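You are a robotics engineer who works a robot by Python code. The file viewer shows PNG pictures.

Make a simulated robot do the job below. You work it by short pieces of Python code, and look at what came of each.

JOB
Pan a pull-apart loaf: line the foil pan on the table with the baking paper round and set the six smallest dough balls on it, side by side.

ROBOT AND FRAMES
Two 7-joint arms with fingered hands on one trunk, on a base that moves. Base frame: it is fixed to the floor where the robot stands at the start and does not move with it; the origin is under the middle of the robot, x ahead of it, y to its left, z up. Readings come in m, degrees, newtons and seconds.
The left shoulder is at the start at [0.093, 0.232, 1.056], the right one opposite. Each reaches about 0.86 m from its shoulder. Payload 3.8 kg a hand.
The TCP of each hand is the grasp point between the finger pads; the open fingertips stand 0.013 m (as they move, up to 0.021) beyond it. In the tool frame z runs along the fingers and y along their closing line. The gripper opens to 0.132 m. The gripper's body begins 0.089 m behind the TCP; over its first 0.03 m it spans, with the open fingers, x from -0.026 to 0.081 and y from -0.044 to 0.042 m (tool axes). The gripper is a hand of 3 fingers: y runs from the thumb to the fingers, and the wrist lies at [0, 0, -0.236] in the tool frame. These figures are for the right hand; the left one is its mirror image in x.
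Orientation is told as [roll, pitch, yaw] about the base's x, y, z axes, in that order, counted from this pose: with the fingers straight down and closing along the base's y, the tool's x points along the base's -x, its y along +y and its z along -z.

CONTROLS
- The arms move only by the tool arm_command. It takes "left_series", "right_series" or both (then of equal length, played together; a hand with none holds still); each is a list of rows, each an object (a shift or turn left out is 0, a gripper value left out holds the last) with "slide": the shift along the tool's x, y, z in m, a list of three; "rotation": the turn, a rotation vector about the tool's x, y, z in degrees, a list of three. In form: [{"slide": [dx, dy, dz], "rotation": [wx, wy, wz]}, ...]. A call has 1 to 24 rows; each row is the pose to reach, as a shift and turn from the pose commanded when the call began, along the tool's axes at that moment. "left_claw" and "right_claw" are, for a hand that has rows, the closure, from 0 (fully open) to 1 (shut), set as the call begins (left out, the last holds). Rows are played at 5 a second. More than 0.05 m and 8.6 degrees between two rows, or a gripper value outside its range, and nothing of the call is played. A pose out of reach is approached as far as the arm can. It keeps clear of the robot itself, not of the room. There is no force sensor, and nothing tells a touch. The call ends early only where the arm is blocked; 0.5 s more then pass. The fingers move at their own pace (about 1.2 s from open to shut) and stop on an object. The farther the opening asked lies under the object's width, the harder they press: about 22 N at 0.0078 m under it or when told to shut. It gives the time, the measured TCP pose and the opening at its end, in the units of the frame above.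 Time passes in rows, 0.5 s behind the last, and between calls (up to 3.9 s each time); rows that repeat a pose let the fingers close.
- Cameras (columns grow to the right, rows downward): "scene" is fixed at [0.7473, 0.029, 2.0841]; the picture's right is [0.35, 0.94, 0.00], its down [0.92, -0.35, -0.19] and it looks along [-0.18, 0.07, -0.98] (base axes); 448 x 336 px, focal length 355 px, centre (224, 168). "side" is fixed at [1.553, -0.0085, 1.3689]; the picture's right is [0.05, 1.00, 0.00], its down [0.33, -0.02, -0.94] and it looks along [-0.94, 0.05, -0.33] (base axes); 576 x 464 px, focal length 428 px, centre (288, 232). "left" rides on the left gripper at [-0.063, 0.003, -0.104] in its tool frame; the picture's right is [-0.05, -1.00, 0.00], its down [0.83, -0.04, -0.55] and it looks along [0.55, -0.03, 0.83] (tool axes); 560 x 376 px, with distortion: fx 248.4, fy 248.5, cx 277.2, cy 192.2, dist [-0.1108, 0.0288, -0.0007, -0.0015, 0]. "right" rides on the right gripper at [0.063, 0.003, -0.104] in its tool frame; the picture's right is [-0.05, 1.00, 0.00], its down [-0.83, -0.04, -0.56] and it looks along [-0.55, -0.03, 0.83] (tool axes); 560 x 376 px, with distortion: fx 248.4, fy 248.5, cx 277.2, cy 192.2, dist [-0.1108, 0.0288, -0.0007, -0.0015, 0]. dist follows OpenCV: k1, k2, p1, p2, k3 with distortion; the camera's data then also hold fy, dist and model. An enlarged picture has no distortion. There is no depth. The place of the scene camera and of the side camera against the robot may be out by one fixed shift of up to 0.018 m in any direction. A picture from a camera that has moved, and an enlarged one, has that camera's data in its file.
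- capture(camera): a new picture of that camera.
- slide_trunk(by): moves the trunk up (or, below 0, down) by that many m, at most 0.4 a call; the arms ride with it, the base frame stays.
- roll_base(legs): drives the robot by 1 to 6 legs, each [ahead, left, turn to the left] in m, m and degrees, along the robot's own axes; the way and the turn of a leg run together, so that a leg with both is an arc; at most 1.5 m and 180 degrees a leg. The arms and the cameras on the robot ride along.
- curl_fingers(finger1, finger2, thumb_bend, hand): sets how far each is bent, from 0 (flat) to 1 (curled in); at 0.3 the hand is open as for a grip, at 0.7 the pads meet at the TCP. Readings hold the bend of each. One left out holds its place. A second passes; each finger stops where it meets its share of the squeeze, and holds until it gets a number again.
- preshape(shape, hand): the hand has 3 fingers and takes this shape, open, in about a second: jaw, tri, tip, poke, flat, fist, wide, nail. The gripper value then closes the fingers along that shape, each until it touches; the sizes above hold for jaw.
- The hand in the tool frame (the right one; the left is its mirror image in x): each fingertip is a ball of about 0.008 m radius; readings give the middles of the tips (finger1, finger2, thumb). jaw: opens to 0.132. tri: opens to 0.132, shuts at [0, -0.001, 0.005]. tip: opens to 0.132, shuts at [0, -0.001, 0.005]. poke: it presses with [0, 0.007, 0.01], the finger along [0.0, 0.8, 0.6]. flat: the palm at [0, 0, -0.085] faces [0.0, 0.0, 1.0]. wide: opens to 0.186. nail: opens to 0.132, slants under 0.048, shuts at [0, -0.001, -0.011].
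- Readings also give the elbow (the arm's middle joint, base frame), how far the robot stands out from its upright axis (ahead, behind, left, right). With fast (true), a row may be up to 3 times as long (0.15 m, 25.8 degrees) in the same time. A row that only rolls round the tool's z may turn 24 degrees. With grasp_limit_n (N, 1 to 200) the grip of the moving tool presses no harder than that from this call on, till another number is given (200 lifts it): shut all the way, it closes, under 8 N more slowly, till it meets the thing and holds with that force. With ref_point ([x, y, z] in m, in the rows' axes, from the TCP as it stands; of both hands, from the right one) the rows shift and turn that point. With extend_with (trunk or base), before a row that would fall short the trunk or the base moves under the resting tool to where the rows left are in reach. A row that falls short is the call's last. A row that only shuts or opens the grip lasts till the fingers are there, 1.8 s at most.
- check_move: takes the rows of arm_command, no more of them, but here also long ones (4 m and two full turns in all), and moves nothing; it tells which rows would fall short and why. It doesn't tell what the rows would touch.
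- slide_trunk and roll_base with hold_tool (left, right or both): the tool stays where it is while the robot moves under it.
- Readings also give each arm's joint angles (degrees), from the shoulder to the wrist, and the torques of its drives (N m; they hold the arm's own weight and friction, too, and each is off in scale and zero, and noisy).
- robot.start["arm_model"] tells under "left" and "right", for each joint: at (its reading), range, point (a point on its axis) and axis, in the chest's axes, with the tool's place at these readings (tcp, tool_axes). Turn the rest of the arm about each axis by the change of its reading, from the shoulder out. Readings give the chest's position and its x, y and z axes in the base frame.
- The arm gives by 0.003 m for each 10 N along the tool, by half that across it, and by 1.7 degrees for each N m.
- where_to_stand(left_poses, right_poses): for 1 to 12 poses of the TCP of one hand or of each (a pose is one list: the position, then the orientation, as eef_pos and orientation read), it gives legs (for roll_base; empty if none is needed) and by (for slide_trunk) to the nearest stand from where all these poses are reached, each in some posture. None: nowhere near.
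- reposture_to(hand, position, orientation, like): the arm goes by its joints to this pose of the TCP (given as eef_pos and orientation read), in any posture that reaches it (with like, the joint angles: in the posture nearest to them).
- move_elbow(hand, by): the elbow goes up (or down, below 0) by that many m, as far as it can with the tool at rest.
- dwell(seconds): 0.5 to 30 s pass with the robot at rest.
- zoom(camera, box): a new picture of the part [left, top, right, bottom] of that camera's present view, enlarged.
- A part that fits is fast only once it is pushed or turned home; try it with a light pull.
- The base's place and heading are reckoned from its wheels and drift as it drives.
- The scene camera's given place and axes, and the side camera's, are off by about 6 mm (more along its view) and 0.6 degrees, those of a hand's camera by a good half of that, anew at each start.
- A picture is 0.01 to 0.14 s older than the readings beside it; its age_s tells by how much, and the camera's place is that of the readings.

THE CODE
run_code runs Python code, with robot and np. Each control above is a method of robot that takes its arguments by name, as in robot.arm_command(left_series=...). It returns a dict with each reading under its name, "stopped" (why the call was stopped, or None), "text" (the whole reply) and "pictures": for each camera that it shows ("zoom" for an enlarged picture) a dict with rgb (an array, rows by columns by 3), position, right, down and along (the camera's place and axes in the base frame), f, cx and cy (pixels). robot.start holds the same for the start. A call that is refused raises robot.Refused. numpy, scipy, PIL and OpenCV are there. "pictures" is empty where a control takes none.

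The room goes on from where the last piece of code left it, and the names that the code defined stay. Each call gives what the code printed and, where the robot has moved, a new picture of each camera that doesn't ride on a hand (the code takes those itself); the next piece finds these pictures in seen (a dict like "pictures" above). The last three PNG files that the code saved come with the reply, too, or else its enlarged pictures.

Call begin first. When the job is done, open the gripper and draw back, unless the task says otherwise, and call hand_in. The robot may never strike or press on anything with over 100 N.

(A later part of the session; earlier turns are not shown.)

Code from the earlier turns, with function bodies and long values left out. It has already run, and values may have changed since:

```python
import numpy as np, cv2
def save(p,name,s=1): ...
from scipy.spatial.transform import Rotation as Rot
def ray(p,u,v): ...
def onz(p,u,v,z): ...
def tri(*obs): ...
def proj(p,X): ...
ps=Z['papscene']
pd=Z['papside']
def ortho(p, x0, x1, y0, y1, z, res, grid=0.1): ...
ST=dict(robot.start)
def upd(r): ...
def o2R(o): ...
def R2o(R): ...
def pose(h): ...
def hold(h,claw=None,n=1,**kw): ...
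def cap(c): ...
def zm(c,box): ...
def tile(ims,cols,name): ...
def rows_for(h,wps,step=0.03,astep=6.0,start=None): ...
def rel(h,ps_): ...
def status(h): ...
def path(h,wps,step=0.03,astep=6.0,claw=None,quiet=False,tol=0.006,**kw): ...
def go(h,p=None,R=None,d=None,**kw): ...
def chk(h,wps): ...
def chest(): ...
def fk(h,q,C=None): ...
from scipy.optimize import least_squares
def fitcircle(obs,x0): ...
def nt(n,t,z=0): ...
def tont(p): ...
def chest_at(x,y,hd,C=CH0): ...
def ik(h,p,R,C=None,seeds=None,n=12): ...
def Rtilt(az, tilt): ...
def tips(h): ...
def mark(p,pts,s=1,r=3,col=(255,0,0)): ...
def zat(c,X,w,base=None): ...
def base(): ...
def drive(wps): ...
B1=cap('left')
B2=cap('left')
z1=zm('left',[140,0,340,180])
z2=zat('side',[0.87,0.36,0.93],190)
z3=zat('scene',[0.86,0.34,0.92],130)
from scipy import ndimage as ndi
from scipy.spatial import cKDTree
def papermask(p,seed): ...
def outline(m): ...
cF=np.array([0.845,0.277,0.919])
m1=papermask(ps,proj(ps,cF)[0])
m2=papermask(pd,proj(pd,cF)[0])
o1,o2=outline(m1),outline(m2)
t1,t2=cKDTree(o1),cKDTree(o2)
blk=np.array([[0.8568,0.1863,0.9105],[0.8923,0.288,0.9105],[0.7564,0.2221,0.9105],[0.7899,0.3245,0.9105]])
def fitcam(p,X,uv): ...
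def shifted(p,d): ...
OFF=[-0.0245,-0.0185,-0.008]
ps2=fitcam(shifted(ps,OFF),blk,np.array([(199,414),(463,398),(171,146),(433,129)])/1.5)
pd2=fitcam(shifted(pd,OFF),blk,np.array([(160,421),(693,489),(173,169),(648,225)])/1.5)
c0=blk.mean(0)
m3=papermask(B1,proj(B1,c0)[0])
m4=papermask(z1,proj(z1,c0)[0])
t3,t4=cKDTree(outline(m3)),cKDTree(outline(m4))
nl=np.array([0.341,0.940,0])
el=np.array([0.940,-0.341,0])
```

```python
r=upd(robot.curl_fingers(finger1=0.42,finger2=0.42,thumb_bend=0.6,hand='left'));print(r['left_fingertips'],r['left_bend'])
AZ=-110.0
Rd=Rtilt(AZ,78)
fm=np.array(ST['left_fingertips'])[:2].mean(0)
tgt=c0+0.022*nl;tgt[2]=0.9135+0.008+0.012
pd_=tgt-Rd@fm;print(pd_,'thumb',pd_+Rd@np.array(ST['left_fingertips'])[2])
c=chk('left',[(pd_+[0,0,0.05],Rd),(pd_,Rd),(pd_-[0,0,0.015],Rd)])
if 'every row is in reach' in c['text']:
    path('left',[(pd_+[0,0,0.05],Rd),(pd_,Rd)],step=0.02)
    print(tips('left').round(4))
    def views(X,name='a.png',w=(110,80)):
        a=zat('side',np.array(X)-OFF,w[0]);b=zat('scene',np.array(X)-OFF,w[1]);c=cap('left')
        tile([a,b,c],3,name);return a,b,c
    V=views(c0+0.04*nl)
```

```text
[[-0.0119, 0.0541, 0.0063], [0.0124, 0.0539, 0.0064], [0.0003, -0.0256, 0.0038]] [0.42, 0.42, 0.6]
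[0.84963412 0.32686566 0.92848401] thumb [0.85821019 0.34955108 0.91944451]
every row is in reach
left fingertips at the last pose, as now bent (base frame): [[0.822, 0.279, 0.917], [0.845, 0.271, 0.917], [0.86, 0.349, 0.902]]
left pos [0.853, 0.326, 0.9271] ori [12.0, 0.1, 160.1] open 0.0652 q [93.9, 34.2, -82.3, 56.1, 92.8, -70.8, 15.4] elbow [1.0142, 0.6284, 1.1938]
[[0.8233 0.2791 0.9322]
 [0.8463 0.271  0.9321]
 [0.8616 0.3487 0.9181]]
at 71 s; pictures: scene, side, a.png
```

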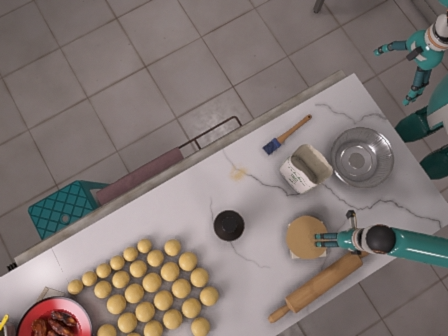

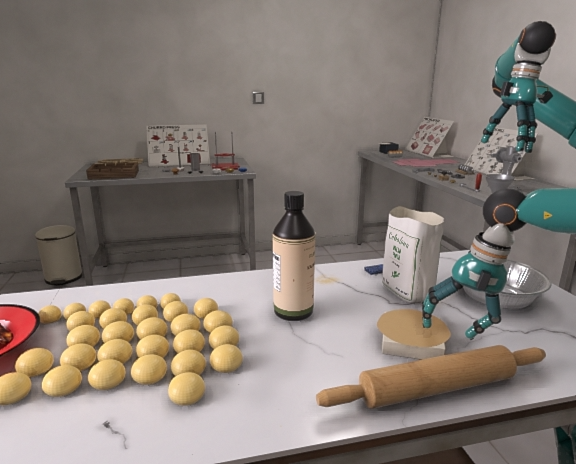

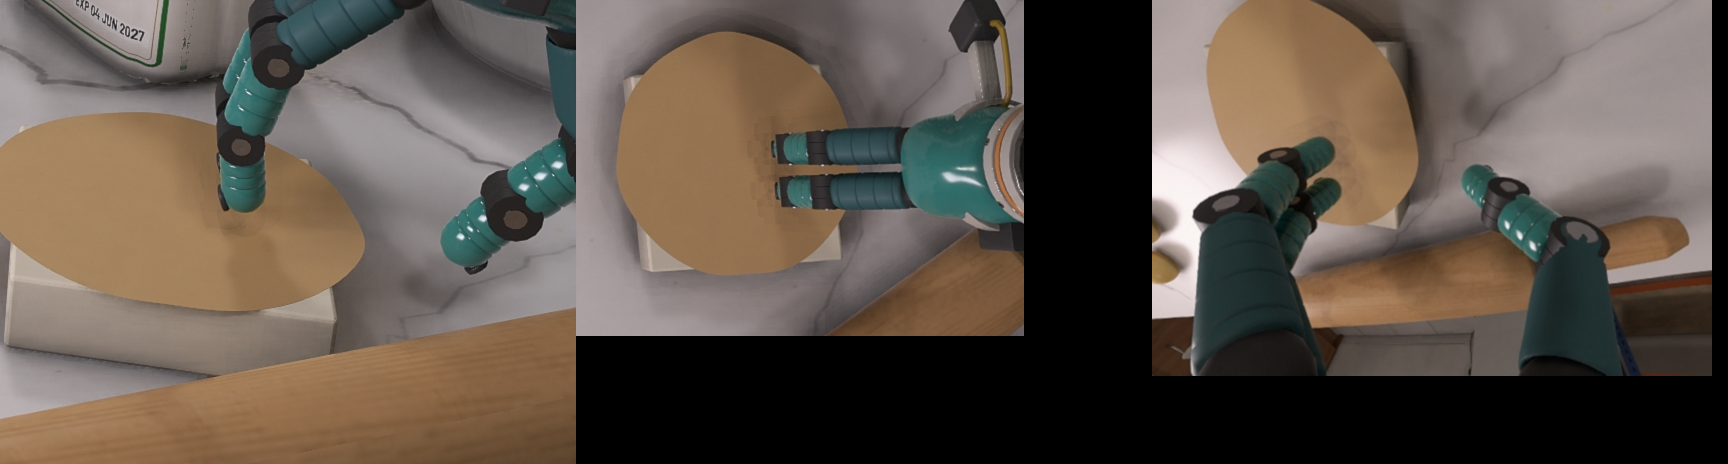

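```python
def nudge(h,d,n=1,claw=None,**kw):
    p,R=pose(h);d=np.array(d,float)
    a={h+'_series':[{'slide':(R.T@d*(i+1)/n).tolist()} for i in range(n)]}
    if claw is not None:a[h+'_claw']=claw
    return upd(robot.arm_command(**a,**kw))
def settle(s=0.5): return upd(robot.dwell(seconds=s))
def rep(h='left'): print(ST[h+'_eef_pos'],ST[h+'_orientation'],'tipz',tips(h)[:,2].round(4),ST[h+'_fingertips'],ST[h+'_joint torques'])
settle();rep()
for dz in (0.004,0.002,0.002,0.0015,0.0015):
    nudge('left',[0,0,-dz]);rep()
V=views(c0+0.04*nl)
```

```text
[0.8527, 0.3259, 0.9266] [12.0, 0.1, 160.1] tipz [0.9317 0.9316 0.9176] [[-0.0119, 0.0541, 0.0063], [0.0124, 0.0539, 0.0064], [0.0003, -0.0256, 0.0038]] [18.36, 5.8, 5.18, 0.11, 0.05, 0.14, 0.07]
[0.8527, 0.3262, 0.9229] [12.0, 0.1, 160.1] tipz [0.928  0.9279 0.9139] [[-0.0119, 0.0541, 0.0063], [0.0124, 0.0539, 0.0064], [0.0003, -0.0256, 0.0038]] [18.18, 5.36, 4.99, 0.02, -0.01, 0.22, 0.08]
[0.8502, 0.3251, 0.9215] [12.0, 0.1, 160.1] tipz [0.9266 0.9265 0.9125] [[-0.0119, 0.0541, 0.0063], [0.0124, 0.0539, 0.0064], [0.0003, -0.0256, 0.0038]] [18.07, 5.57, 4.89, 0.1, -0.04, 0.22, 0.08]
[0.8518, 0.3253, 0.9185] [12.0, 0.1, 160.1] tipz [0.9236 0.9235 0.9095] [[-0.0119, 0.0541, 0.0063], [0.0124, 0.0539, 0.0064], [0.0003, -0.0256, 0.0038]] [17.75, 4.88, 4.85, 0.18, -0.03, 0.22, 0.08]
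[0.8523, 0.3237, 0.9172] [12.0, 0.1, 160.1] tipz [0.9223 0.9222 0.9082] [[-0.0119, 0.0541, 0.0063], [0.0124, 0.0539, 0.0064], [0.0003, -0.0256, 0.0038]] [18.12, 5.14, 5.05, -0.3, -0.03, 0.21, 0.05]
[0.8519, 0.326, 0.9158] [12.0, 0.1, 160.1] tipz [0.9209 0.9208 0.9068] [[-0.0119, 0.0541, 0.0063], [0.0124, 0.0539, 0.0064], [0.0003, -0.0256, 0.0038]] [17.84, 5.15, 5.1, -0.15, -0.01, 0.22, 0.06]
at 74 s; pictures: scene, side, a.png
```

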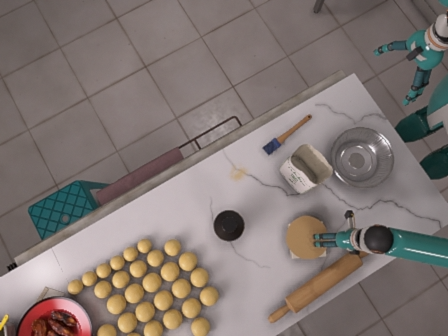

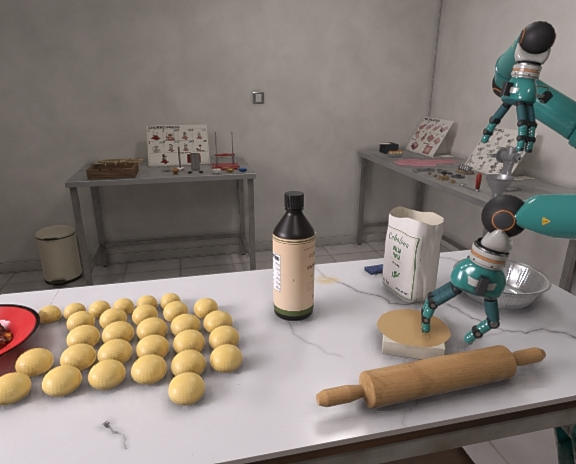

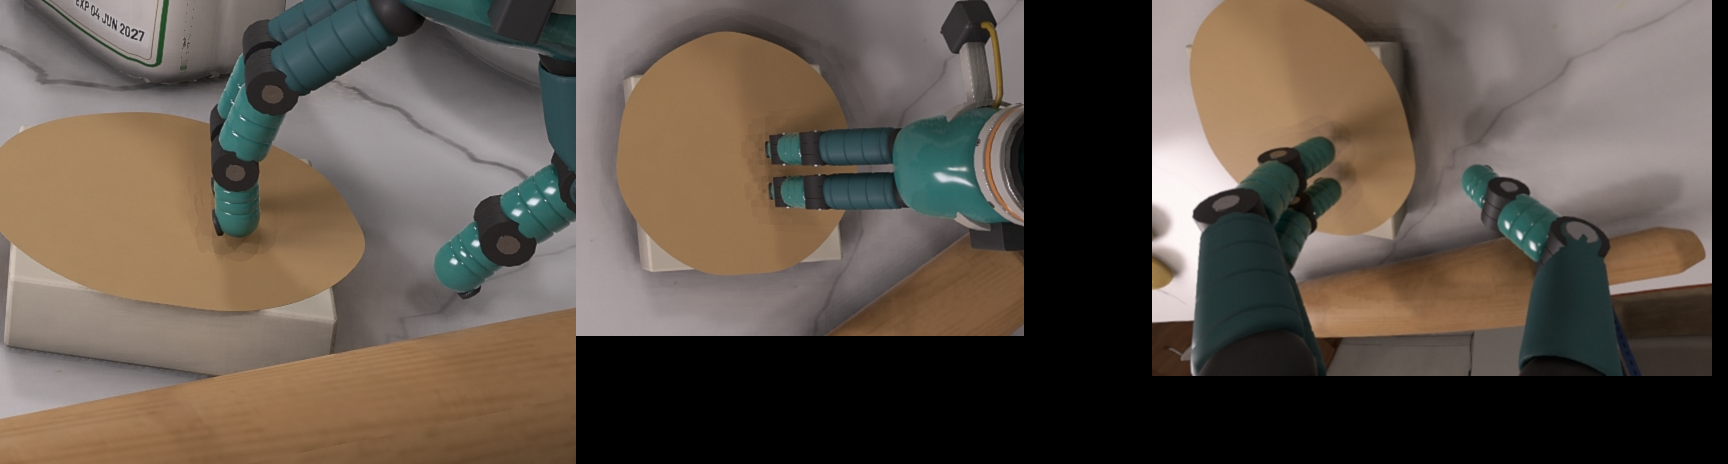

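```python
for i in range(4):
    nudge('left',[0,0,-0.001]);rep()
    tq=ST['left_joint torques']
    if abs(tq[5]-0.21)>0.08 or tq[0]<17.0: break
V=views(c0+0.04*nl)
```

```text
[0.8523, 0.3252, 0.914] [12.0, 0.1, 160.1] tipz [0.9191 0.919  0.905 ] [[-0.0119, 0.0541, 0.0063], [0.0124, 0.0539, 0.0064], [0.0003, -0.0256, 0.0038]] [17.99, 5.11, 5.01, -0.18, 0.0, 0.22, 0.05]
[0.8522, 0.3236, 0.9134] [12.0, 0.1, 160.1] tipz [0.9185 0.9184 0.9044] [[-0.0119, 0.0541, 0.0063], [0.0124, 0.0539, 0.0064], [0.0003, -0.0256, 0.0038]] [17.97, 5.27, 4.93, -0.04, -0.01, 0.22, 0.05]
[0.8524, 0.326, 0.912] [12.1, 0.1, 160.1] tipz [0.9172 0.9171 0.9029] [[-0.0119, 0.0541, 0.0063], [0.0124, 0.0539, 0.0064], [0.0003, -0.0256, 0.0038]] [17.49, 5.84, 4.68, 0.26, 0.0, 0.15, 0.1]
[0.8524, 0.3259, 0.9118] [12.1, 0.1, 160.1] tipz [0.917  0.9169 0.9027] [[-0.0119, 0.0541, 0.0063], [0.0124, 0.0539, 0.0064], [0.0003, -0.0256, 0.0038]] [16.72, 4.73, 4.54, -0.27, -0.06, 0.08, 0.06]
at 75 s; pictures: scene, side, a.png
```

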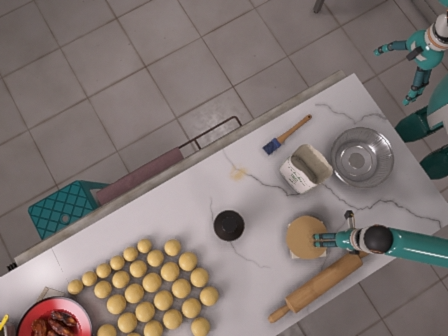

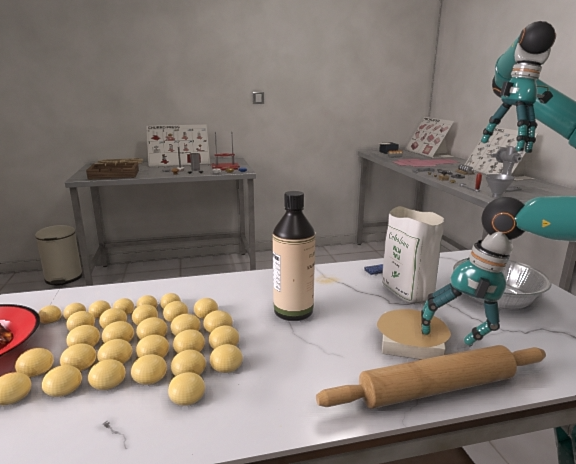

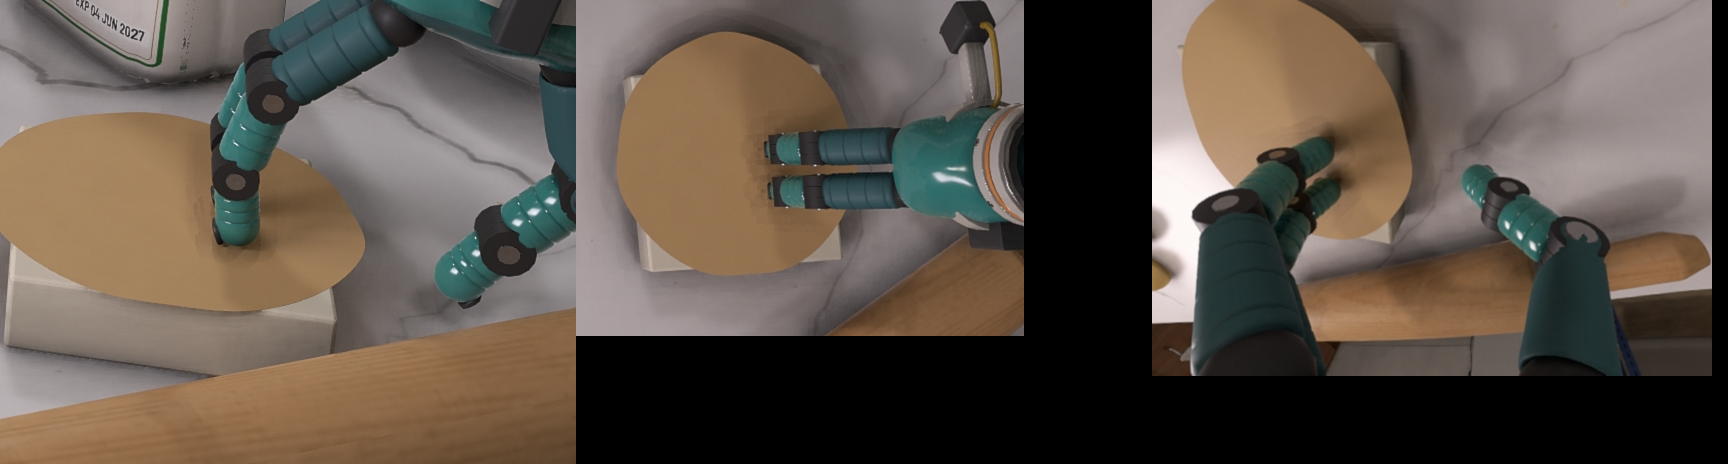

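```python
nudge('left',nl*0.008,n=5);rep()
V=views(c0+0.04*nl)
```

```text
[0.8541, 0.3332, 0.9121] [12.0, 0.1, 160.1] tipz [0.9182 0.9174 0.9031] [[-0.0118, 0.0547, 0.0054], [0.0121, 0.0547, 0.0062], [0.0003, -0.0256, 0.0038]] [17.31, 5.4, 4.7, -0.08, 0.12, -0.16, 0.04]
at 77 s; pictures: scene, side, a.png
```

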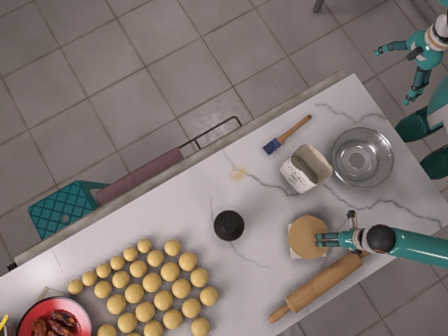

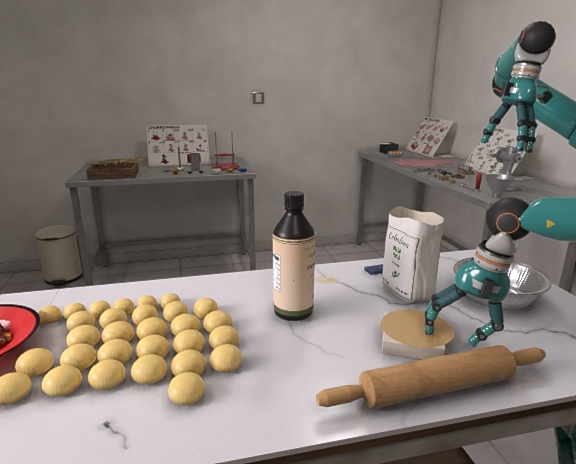

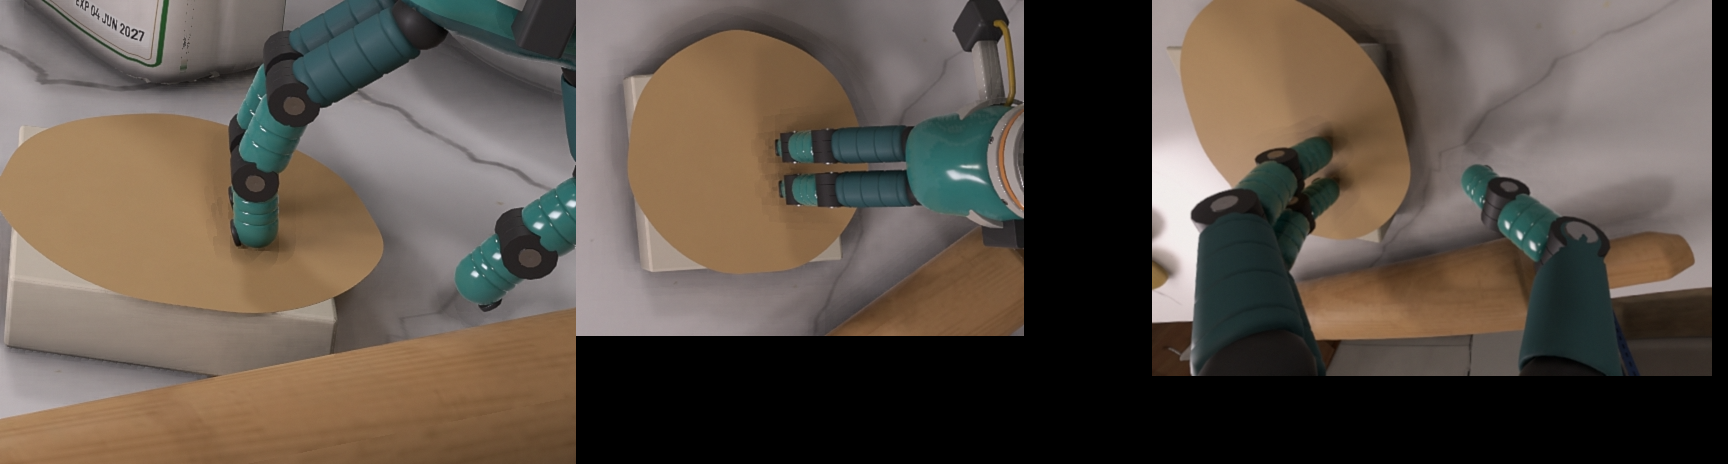

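```python
nudge('left',nl*0.010,n=6);rep()
nudge('left',[0,0,0.03],n=4);rep()
path('left',[([0.875,0.40,0.96],Rtilt(AZ,55))],step=0.02)
settle()
V=views(c0+0.05*nl)
C1=V[2]
z4=zm('left',[140,0,340,200]);save(z4,'b.png',1.7)
```

```text
[0.8582, 0.3429, 0.9114] [12.0, 0.2, 160.1] tipz [0.918  0.9182 0.9024] [[-0.0115, 0.0548, 0.0049], [0.0121, 0.0553, 0.0048], [0.0003, -0.0256, 0.0038]] [16.58, 5.06, 5.16, -0.47, 0.12, -0.14, 0.02]
[0.8588, 0.3421, 0.9425] [11.9, 0.1, 160.1] tipz [0.9474 0.9492 0.9335] [[-0.0116, 0.0541, 0.0064], [0.0121, 0.0553, 0.0048], [0.0003, -0.0256, 0.0038]] [17.78, 5.25, 5.62, -0.43, 0.07, 0.07, 0.0]
left pos [0.874, 0.4006, 0.9583] ori [35.0, -0.1, 160.4] open 0.0656 q [88.5, 62.1, -82.5, 106.9, 64.9, -51.4, 49.5] elbow [1.1487, 0.7102, 1.2149]
at 81 s; pictures: scene, side, a.png, b.png
```

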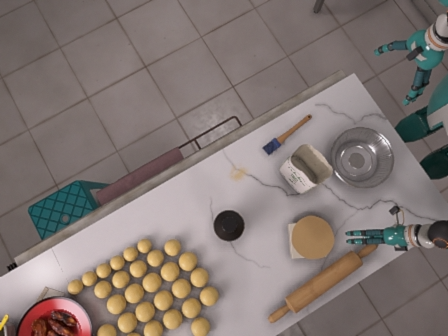

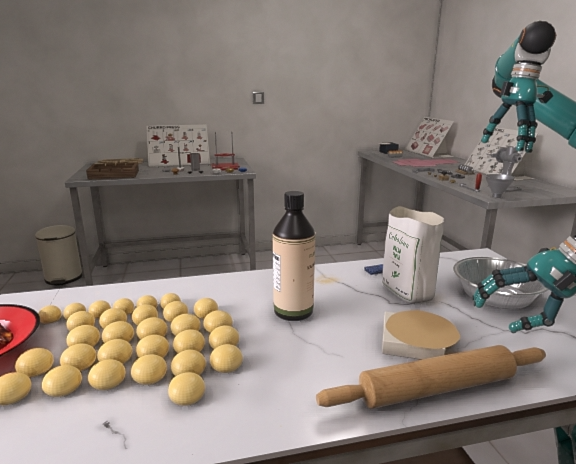

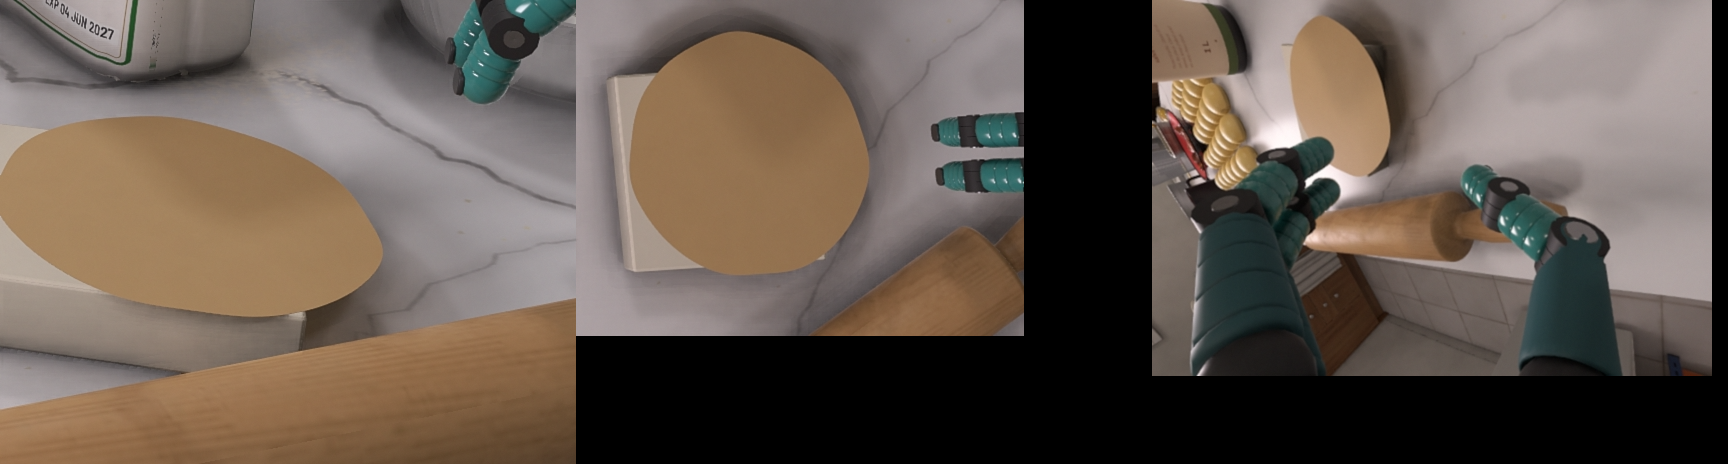

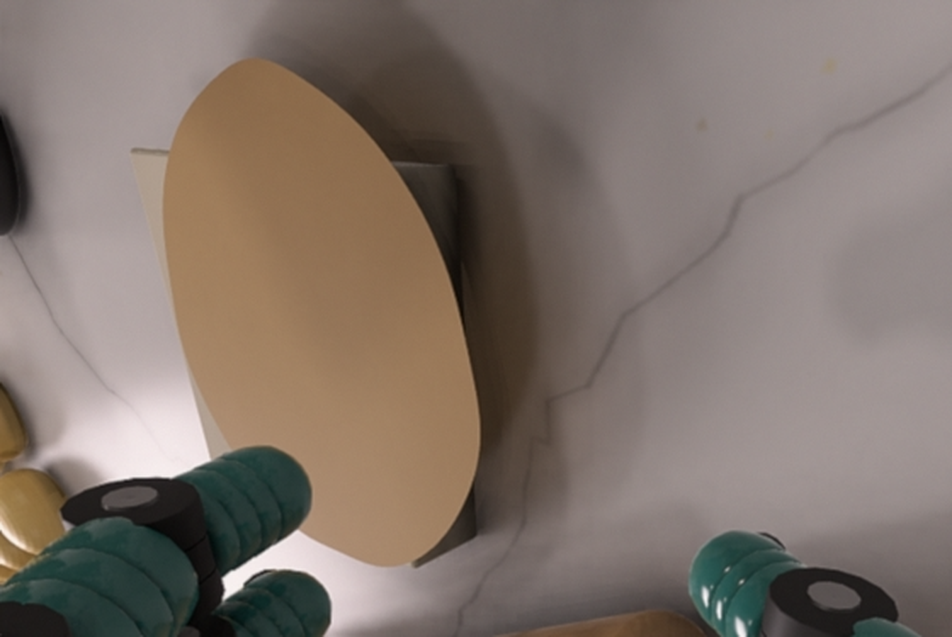

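```python
def corr(p,ref):
    q=dict(p)
    for k in('position','right','down','along'):q[k]=ref[k]
    return q
sd,sc=corr(V[0],pd2),corr(V[1],ps2)
c1=c0+0.018*nl
T=[cKDTree(outline(papermask(p,proj(p,c1)[0]))) for p in (sc,sd,z4)]
for th in range(-40,41,10):
    dv=nl*np.cos(np.radians(th))+el*np.sin(np.radians(th));best=None
    for r_ in np.arange(0.06,0.085,0.0005):
        zs=np.arange(0.895,0.925,0.0005);X=np.array([[*(c1+dv*r_)[:2],z] for z in zs])
        e=(T[0].query(proj(sc,X))[0]*1.2/sc['f'])**2+(T[1].query(proj(sd,X))[0]*0.85/sd['f'])**2+(T[2].query(proj(z4,X))[0]*0.2/z4['f'])**2
        i=e.argmin()
        if best is None or e[i]<best[0]:best=(e[i],r_,X[i])
    print(th,best[2].round(4),'over face %.4f'%((best[2]-c0)@nl-0.055),'along %.4f'%((best[2]-c0)@el),'err %.4f'%np.sqrt(best[0]))
r=upd(robot.curl_fingers(finger1=0.52,finger2=0.52,thumb_bend=0.69,hand='left'));print(r['left_fingertips'],r['left_bend'])
V=views(tips('left')[2],w=(120,90))
print(tips('left'))
```

```text
-40 [0.8056 0.3388 0.911 ] over face 0.0174 along -0.0456 err 0.0009
-30 [0.8178 0.3406 0.911 ] over face 0.0232 along -0.0347 err 0.0009
-20 [0.8299 0.3396 0.911 ] over face 0.0264 along -0.0231 err 0.0009
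-10 [0.8416 0.3381 0.9105] over face 0.0290 along -0.0116 err 0.0008
0 [0.853  0.3356 0.911 ] over face 0.0305 along -0.0000 err 0.0008
10 [0.8634 0.3302 0.9115] over face 0.0290 along 0.0116 err 0.0004
20 [0.872  0.3224 0.9125] over face 0.0245 along 0.0224 err 0.0004
30 [0.879  0.3133 0.912 ] over face 0.0184 along 0.0320 err 0.0007
40 [0.8845 0.3037 0.912 ] over face 0.0113 along 0.0405 err 0.0008
[[-0.0125, 0.0381, 0.0062], [0.0126, 0.0383, 0.0055], [-0.0001, -0.0113, 0.0033]] [0.52, 0.52, 0.69]
[[0.85003979 0.37257278 0.97439631]
 [0.87375191 0.36433505 0.97504062]
 [0.875873   0.40807174 0.94841557]]
at 82 s; pictures: scene, side, a.png
```

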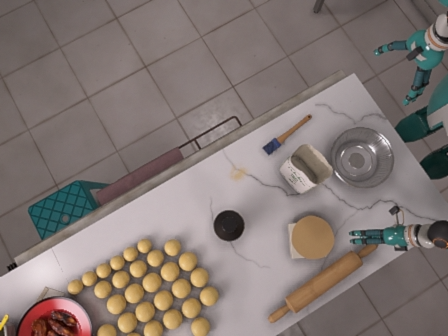

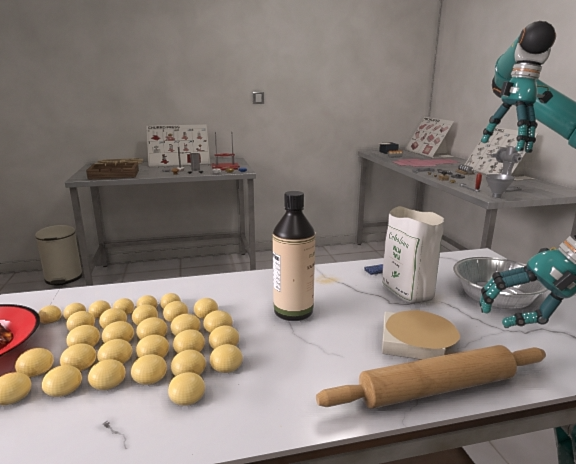

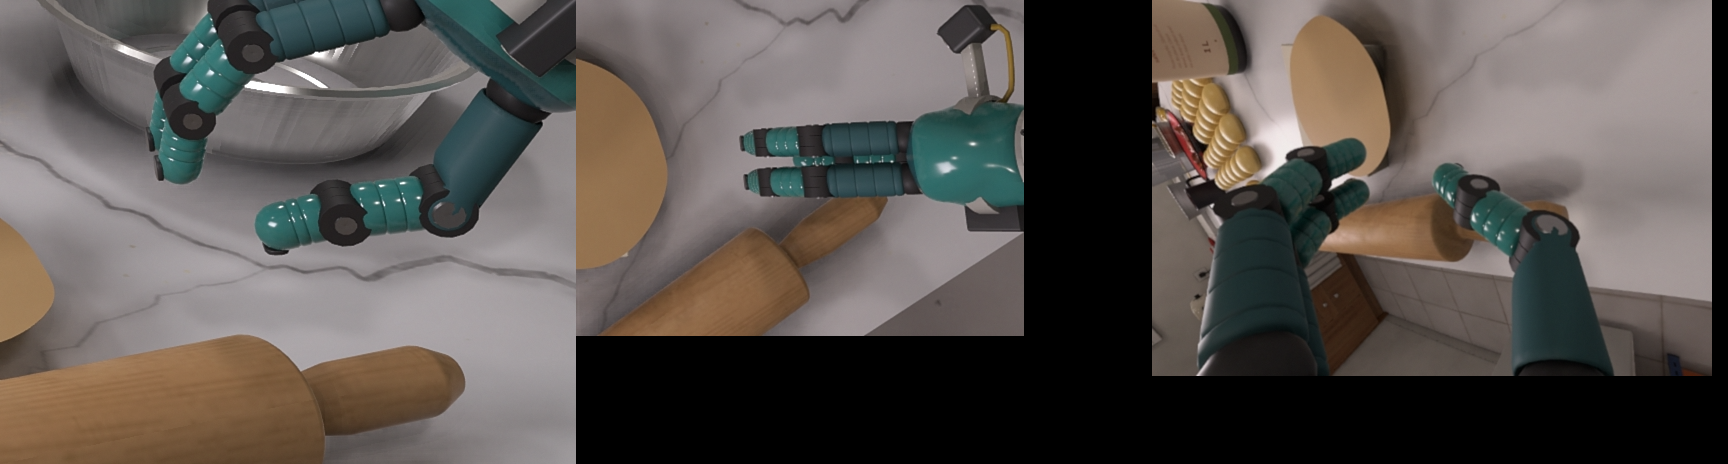

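```python
Rg=Rtilt(AZ,51)
th_=np.array(ST['left_fingertips'])[2]
def tcp_thumb(out,z,R=Rg):
    T_=c0+nl*(0.055+out);T_[2]=z;return T_-R@th_
path('left',[(tcp_thumb(0.05,0.93),Rg)],step=0.015)
path('left',[(tcp_thumb(0.05,0.898),Rg)],step=0.008);rep()
V=views(tips('left')[2]-nl*0.01,w=(110,80))
print(tips('left').round(4),(tips('left')[2]-c0)@nl-0.055,(tips('left')[2]-c0)@el)
```

```text
left pos [0.859, 0.3469, 0.9423] ori [39.0, 0.0, 159.9] open 0.0353 q [87.4, 54.8, -83.5, 95.2, 62.4, -45.5, 46.8] elbow [1.1214, 0.6842, 1.1958]
left pos [0.8559, 0.3478, 0.9062] ori [39.0, 0.1, 159.9] open 0.0353 q [83.7, 52.6, -83.9, 93.6, 57.5, -43.6, 48.9] elbow [1.1165, 0.6855, 1.1737]
[0.8559, 0.3478, 0.9062] [39.0, 0.1, 159.9] tipz [0.9253 0.9261 0.8965] [[-0.0125, 0.0381, 0.0062], [0.0126, 0.0383, 0.0055], [-0.0001, -0.0113, 0.0033]] [14.86, 5.69, 6.81, 0.83, -0.3, 0.27, 0.12]
[[0.8326 0.3206 0.9253]
 [0.8563 0.3123 0.9261]
 [0.8581 0.3541 0.8965]] 0.049654350121159714 -0.0015053478067289753
at 85 s; pictures: scene, side, a.png
```

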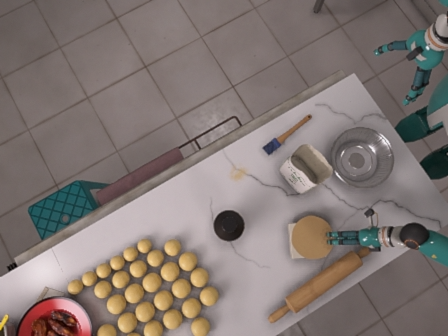

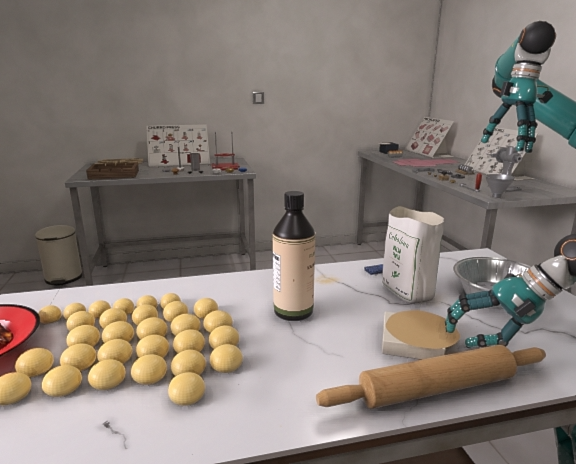

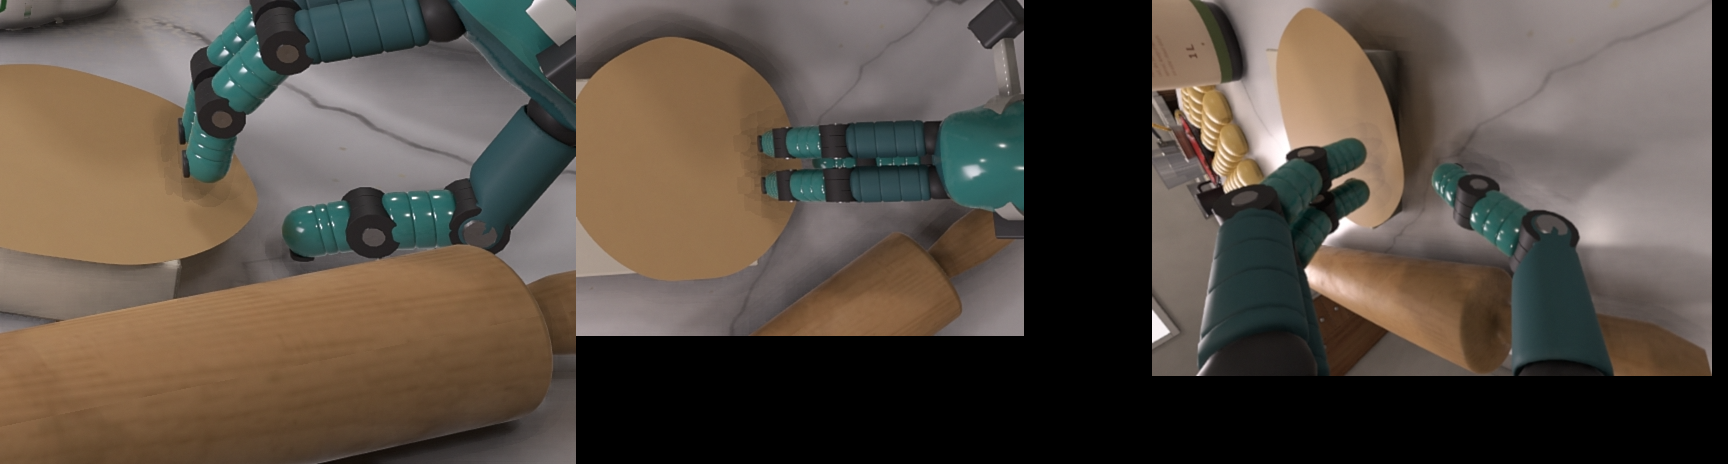

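```python
nudge('left',-nl*0.022,n=6);rep()
X=tips('left')[2]-nl*0.01
Va=views(X,name='a.png',w=(110,80))
nudge('left',-nl*0.013,n=5);rep()
Vb=views(X,name='b.png',w=(110,80))
print(tips('left').round(4),(tips('left')[2]-c0)@nl-0.055,(tips('left')[2]-c0)@el)
```

```text
[0.8489, 0.3269, 0.9065] [39.0, 0.0, 159.9] tipz [0.9257 0.9263 0.8968] [[-0.0125, 0.0381, 0.0062], [0.0126, 0.0383, 0.0055], [-0.0001, -0.0113, 0.0033]] [16.37, 5.27, 6.57, 0.55, -0.26, 0.38, 0.06]
[0.8441, 0.3141, 0.907] [39.0, 0.0, 159.9] tipz [0.9262 0.9268 0.8973] [[-0.0125, 0.0381, 0.0062], [0.0126, 0.0383, 0.0055], [-0.0001, -0.0113, 0.0033]] [16.74, 4.84, 6.57, 0.28, -0.15, 0.42, 0.03]
[[0.8208 0.2869 0.9262]
 [0.8445 0.2786 0.9268]
 [0.8463 0.3204 0.8973]] 0.013952597558473175 -0.0011225345139420717
at 87 s; pictures: scene, side, a.png, b.png
```

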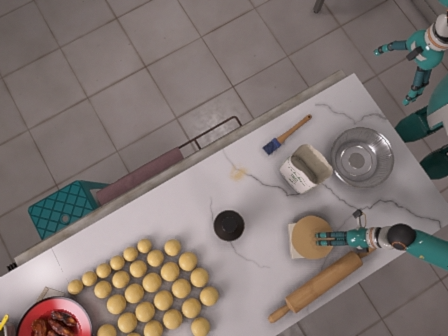

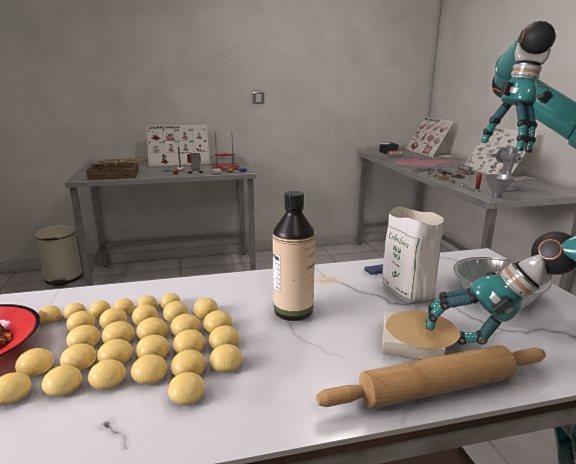

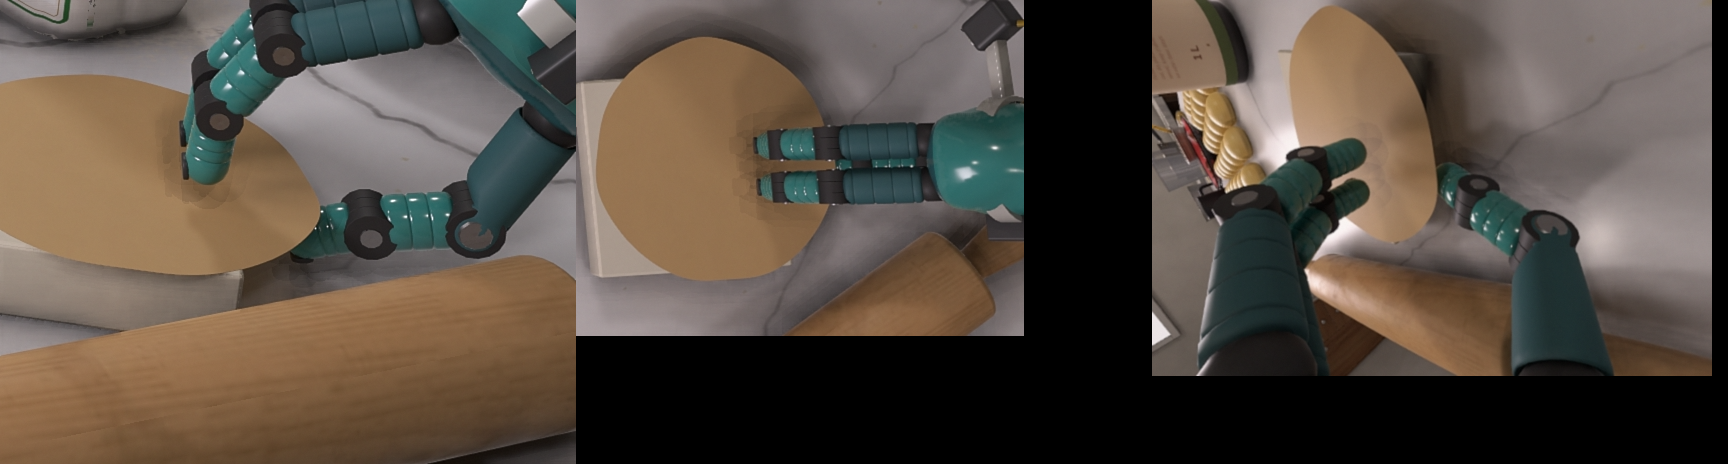

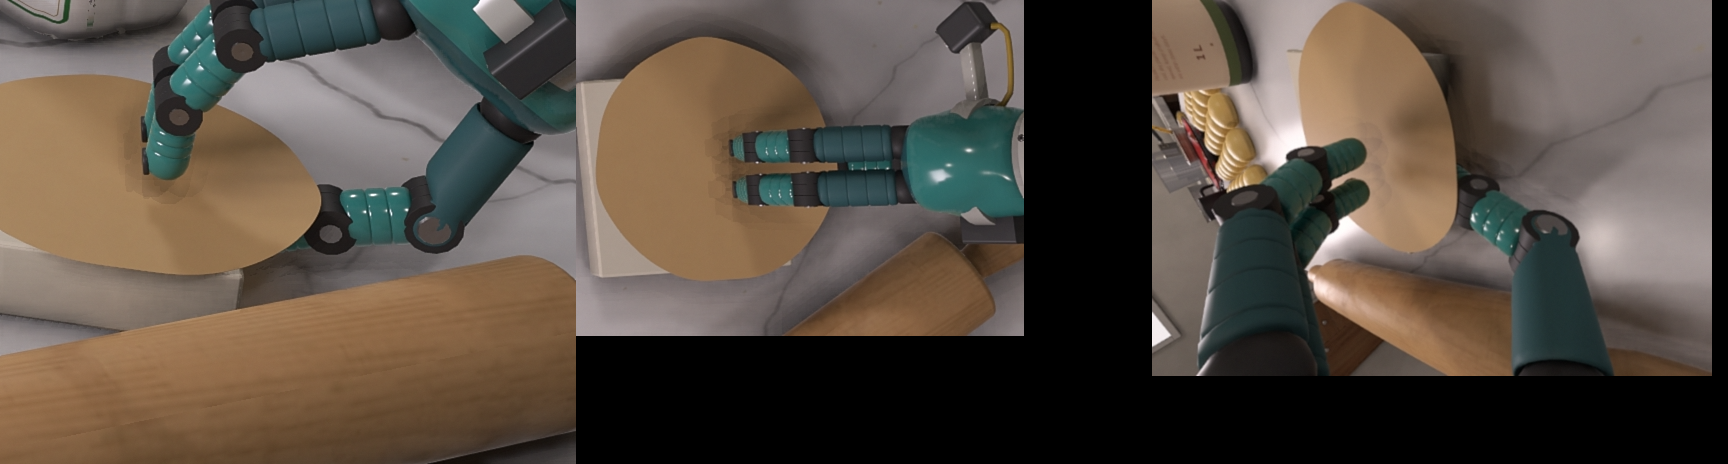

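```python
nudge('left',[0,0,0.016],n=6,grasp_limit_n=6);rep()
r=upd(robot.curl_fingers(finger1=0.62,finger2=0.62,hand='left'));rep()
Va=views(X,name='a.png',w=(110,80))
r=upd(robot.curl_fingers(finger1=0.69,finger2=0.69,hand='left'));rep();print(r['left_bend'],r['left_opening'])
Vb=views(X,name='b.png',w=(110,80))
```

```text
[0.8452, 0.3155, 0.924] [39.0, 0.1, 159.9] tipz [0.9431 0.9439 0.9143] [[-0.0125, 0.0381, 0.0062], [0.0126, 0.0383, 0.0055], [-0.0001, -0.0113, 0.0033]] [16.67, 5.57, 6.5, 0.24, -0.13, 0.36, 0.02]
[0.845, 0.3155, 0.9239] [39.0, 0.1, 159.9] tipz [0.9358 0.9353 0.9142] [[-0.012, 0.0259, 0.0056], [0.0119, 0.0253, 0.0059], [-0.0001, -0.0113, 0.0033]] [16.32, 4.97, 6.56, 0.27, -0.19, 0.42, 0.08]
[0.845, 0.3155, 0.9239] [39.0, 0.1, 159.9] tipz [0.9281 0.9286 0.9142] [[-0.0118, 0.0137, 0.0056], [0.0118, 0.0144, 0.0057], [-0.0001, -0.0113, 0.0033]] [16.42, 5.39, 6.52, 0.39, -0.15, 0.4, 0.07]
[0.66, 0.66, 0.69] 0.0122
at 91 s; pictures: scene, side, a.png, b.png
```

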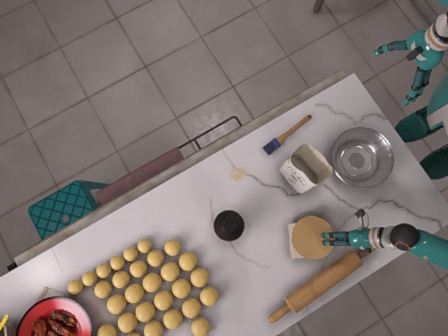

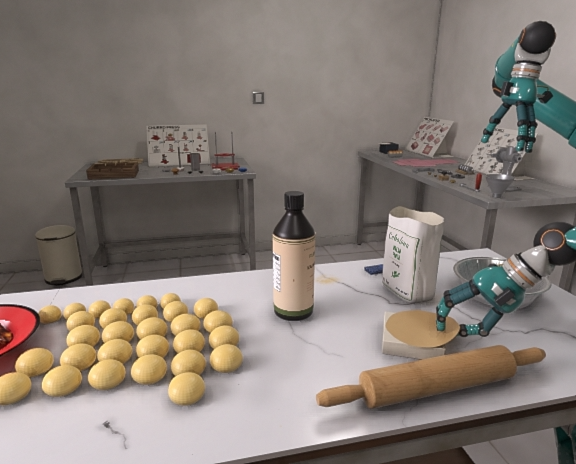

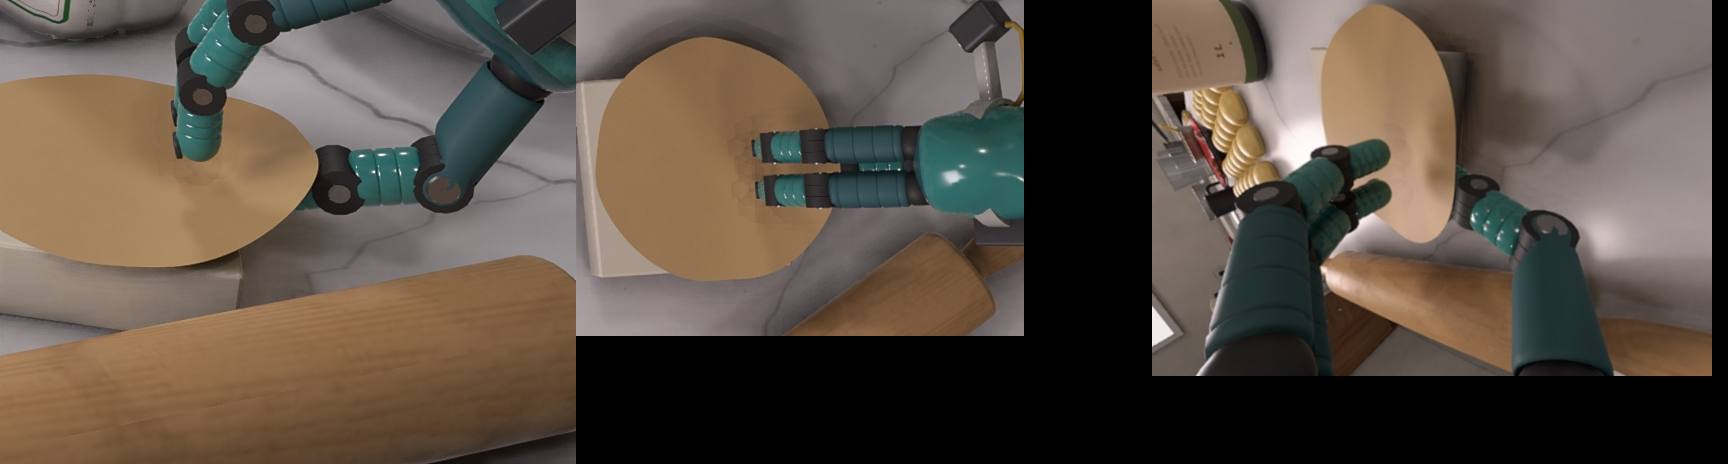

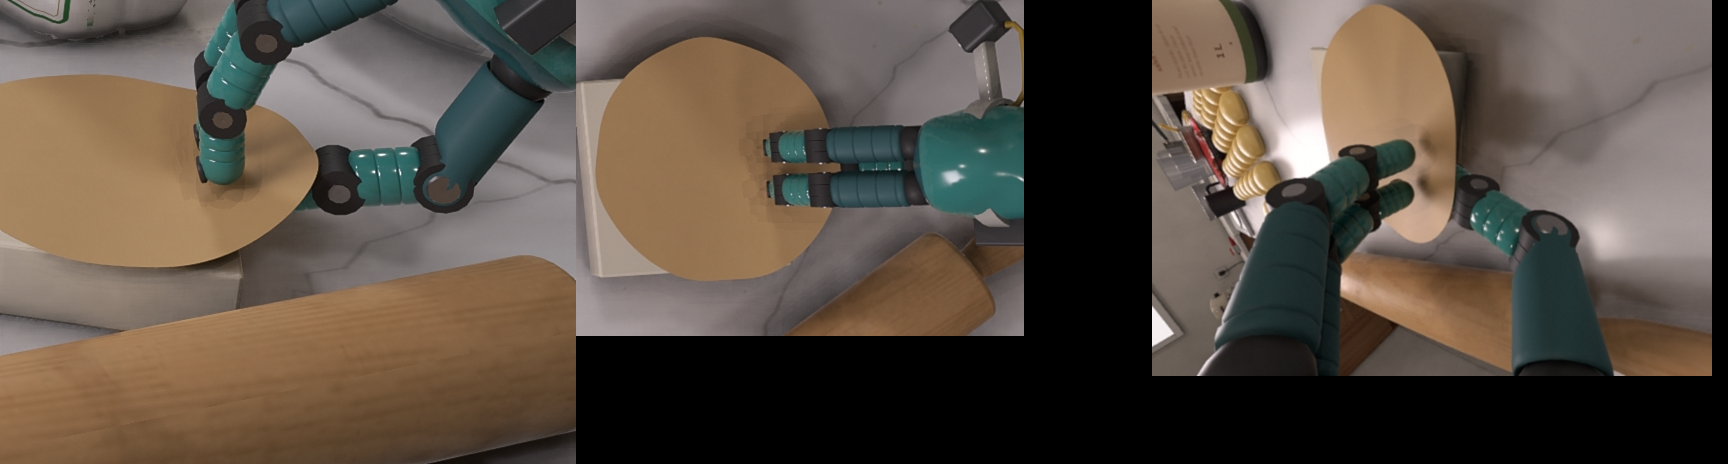

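```python
r=hold('left',1.0,n=6,grasp_limit_n=6);rep();print(r['left_bend'],r['left_opening'])
settle(1.0);rep();print(ST['left_bend'],ST['left_opening'])
Va=views(X,name='a.png',w=(110,80))
```

```text
[0.845, 0.3155, 0.9239] [39.0, 0.1, 159.9] tipz [0.9218 0.9221 0.9169] [[-0.0113, 0.0048, 0.0065], [0.0123, 0.0047, 0.0061], [0.0002, -0.005, 0.0049]] [16.36, 5.19, 6.46, 0.28, -0.18, 0.39, 0.04]
[0.71, 0.71, 0.7] 0.0
[0.845, 0.3155, 0.9239] [39.0, 0.1, 159.9] tipz [0.9218 0.9221 0.9169] [[-0.0113, 0.0048, 0.0065], [0.0123, 0.0047, 0.0061], [0.0002, -0.005, 0.0049]] [16.48, 5.23, 6.46, 0.19, -0.17, 0.38, 0.09]
[0.71, 0.71, 0.7] 0.0
at 94 s; pictures: scene, side, a.png
```

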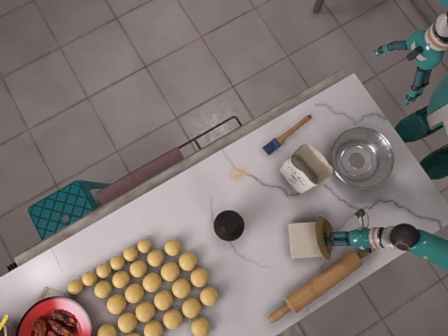

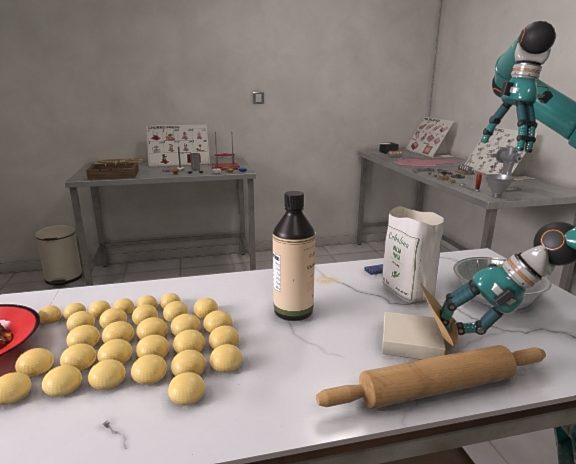

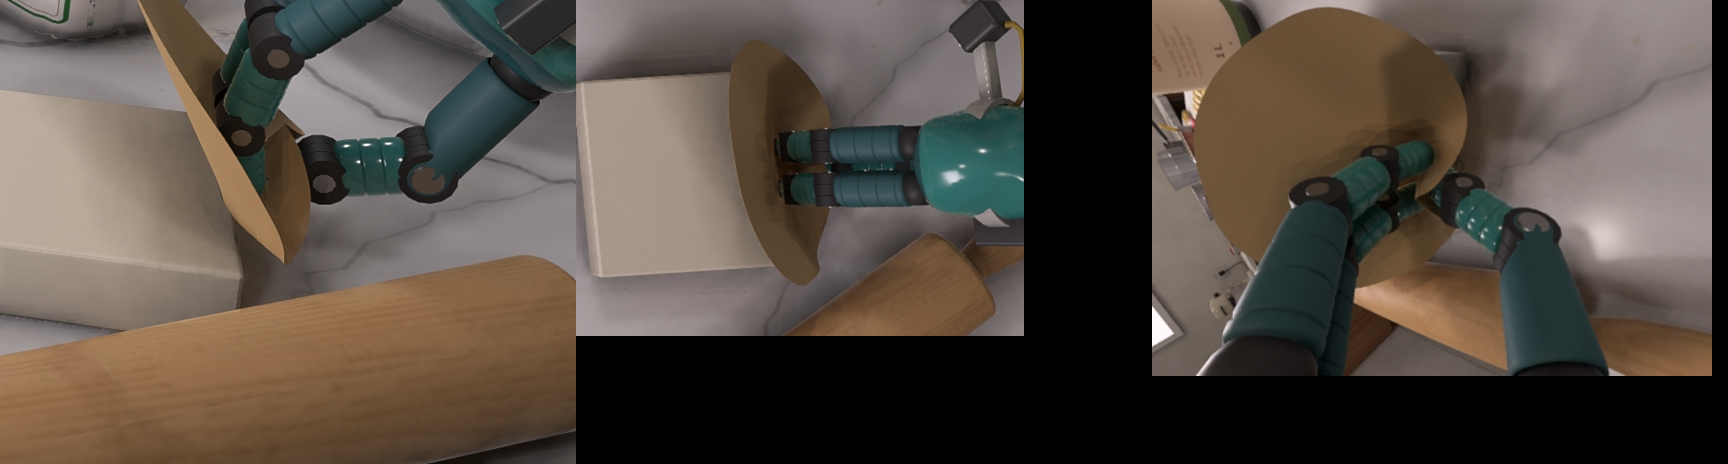

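```python
nudge('left',[0,0,0.06]+nl*0.01,n=10);rep()
settle(0.5)
p,R=pose('left')
Va=views(p+R@[0,0.04,0],name='a.png',w=(140,110))
save(Va[2],'b.png',2)
```

```text
[0.8468, 0.3242, 0.9807] [39.0, 0.1, 159.9] tipz [0.9786 0.9789 0.9737] [[-0.0113, 0.0048, 0.0065], [0.0123, 0.0047, 0.0061], [0.0002, -0.005, 0.0049]] [16.49, 5.59, 6.91, 0.1, -0.16, 0.34, 0.1]
at 97 s; pictures: scene, side, a.png, b.png
```

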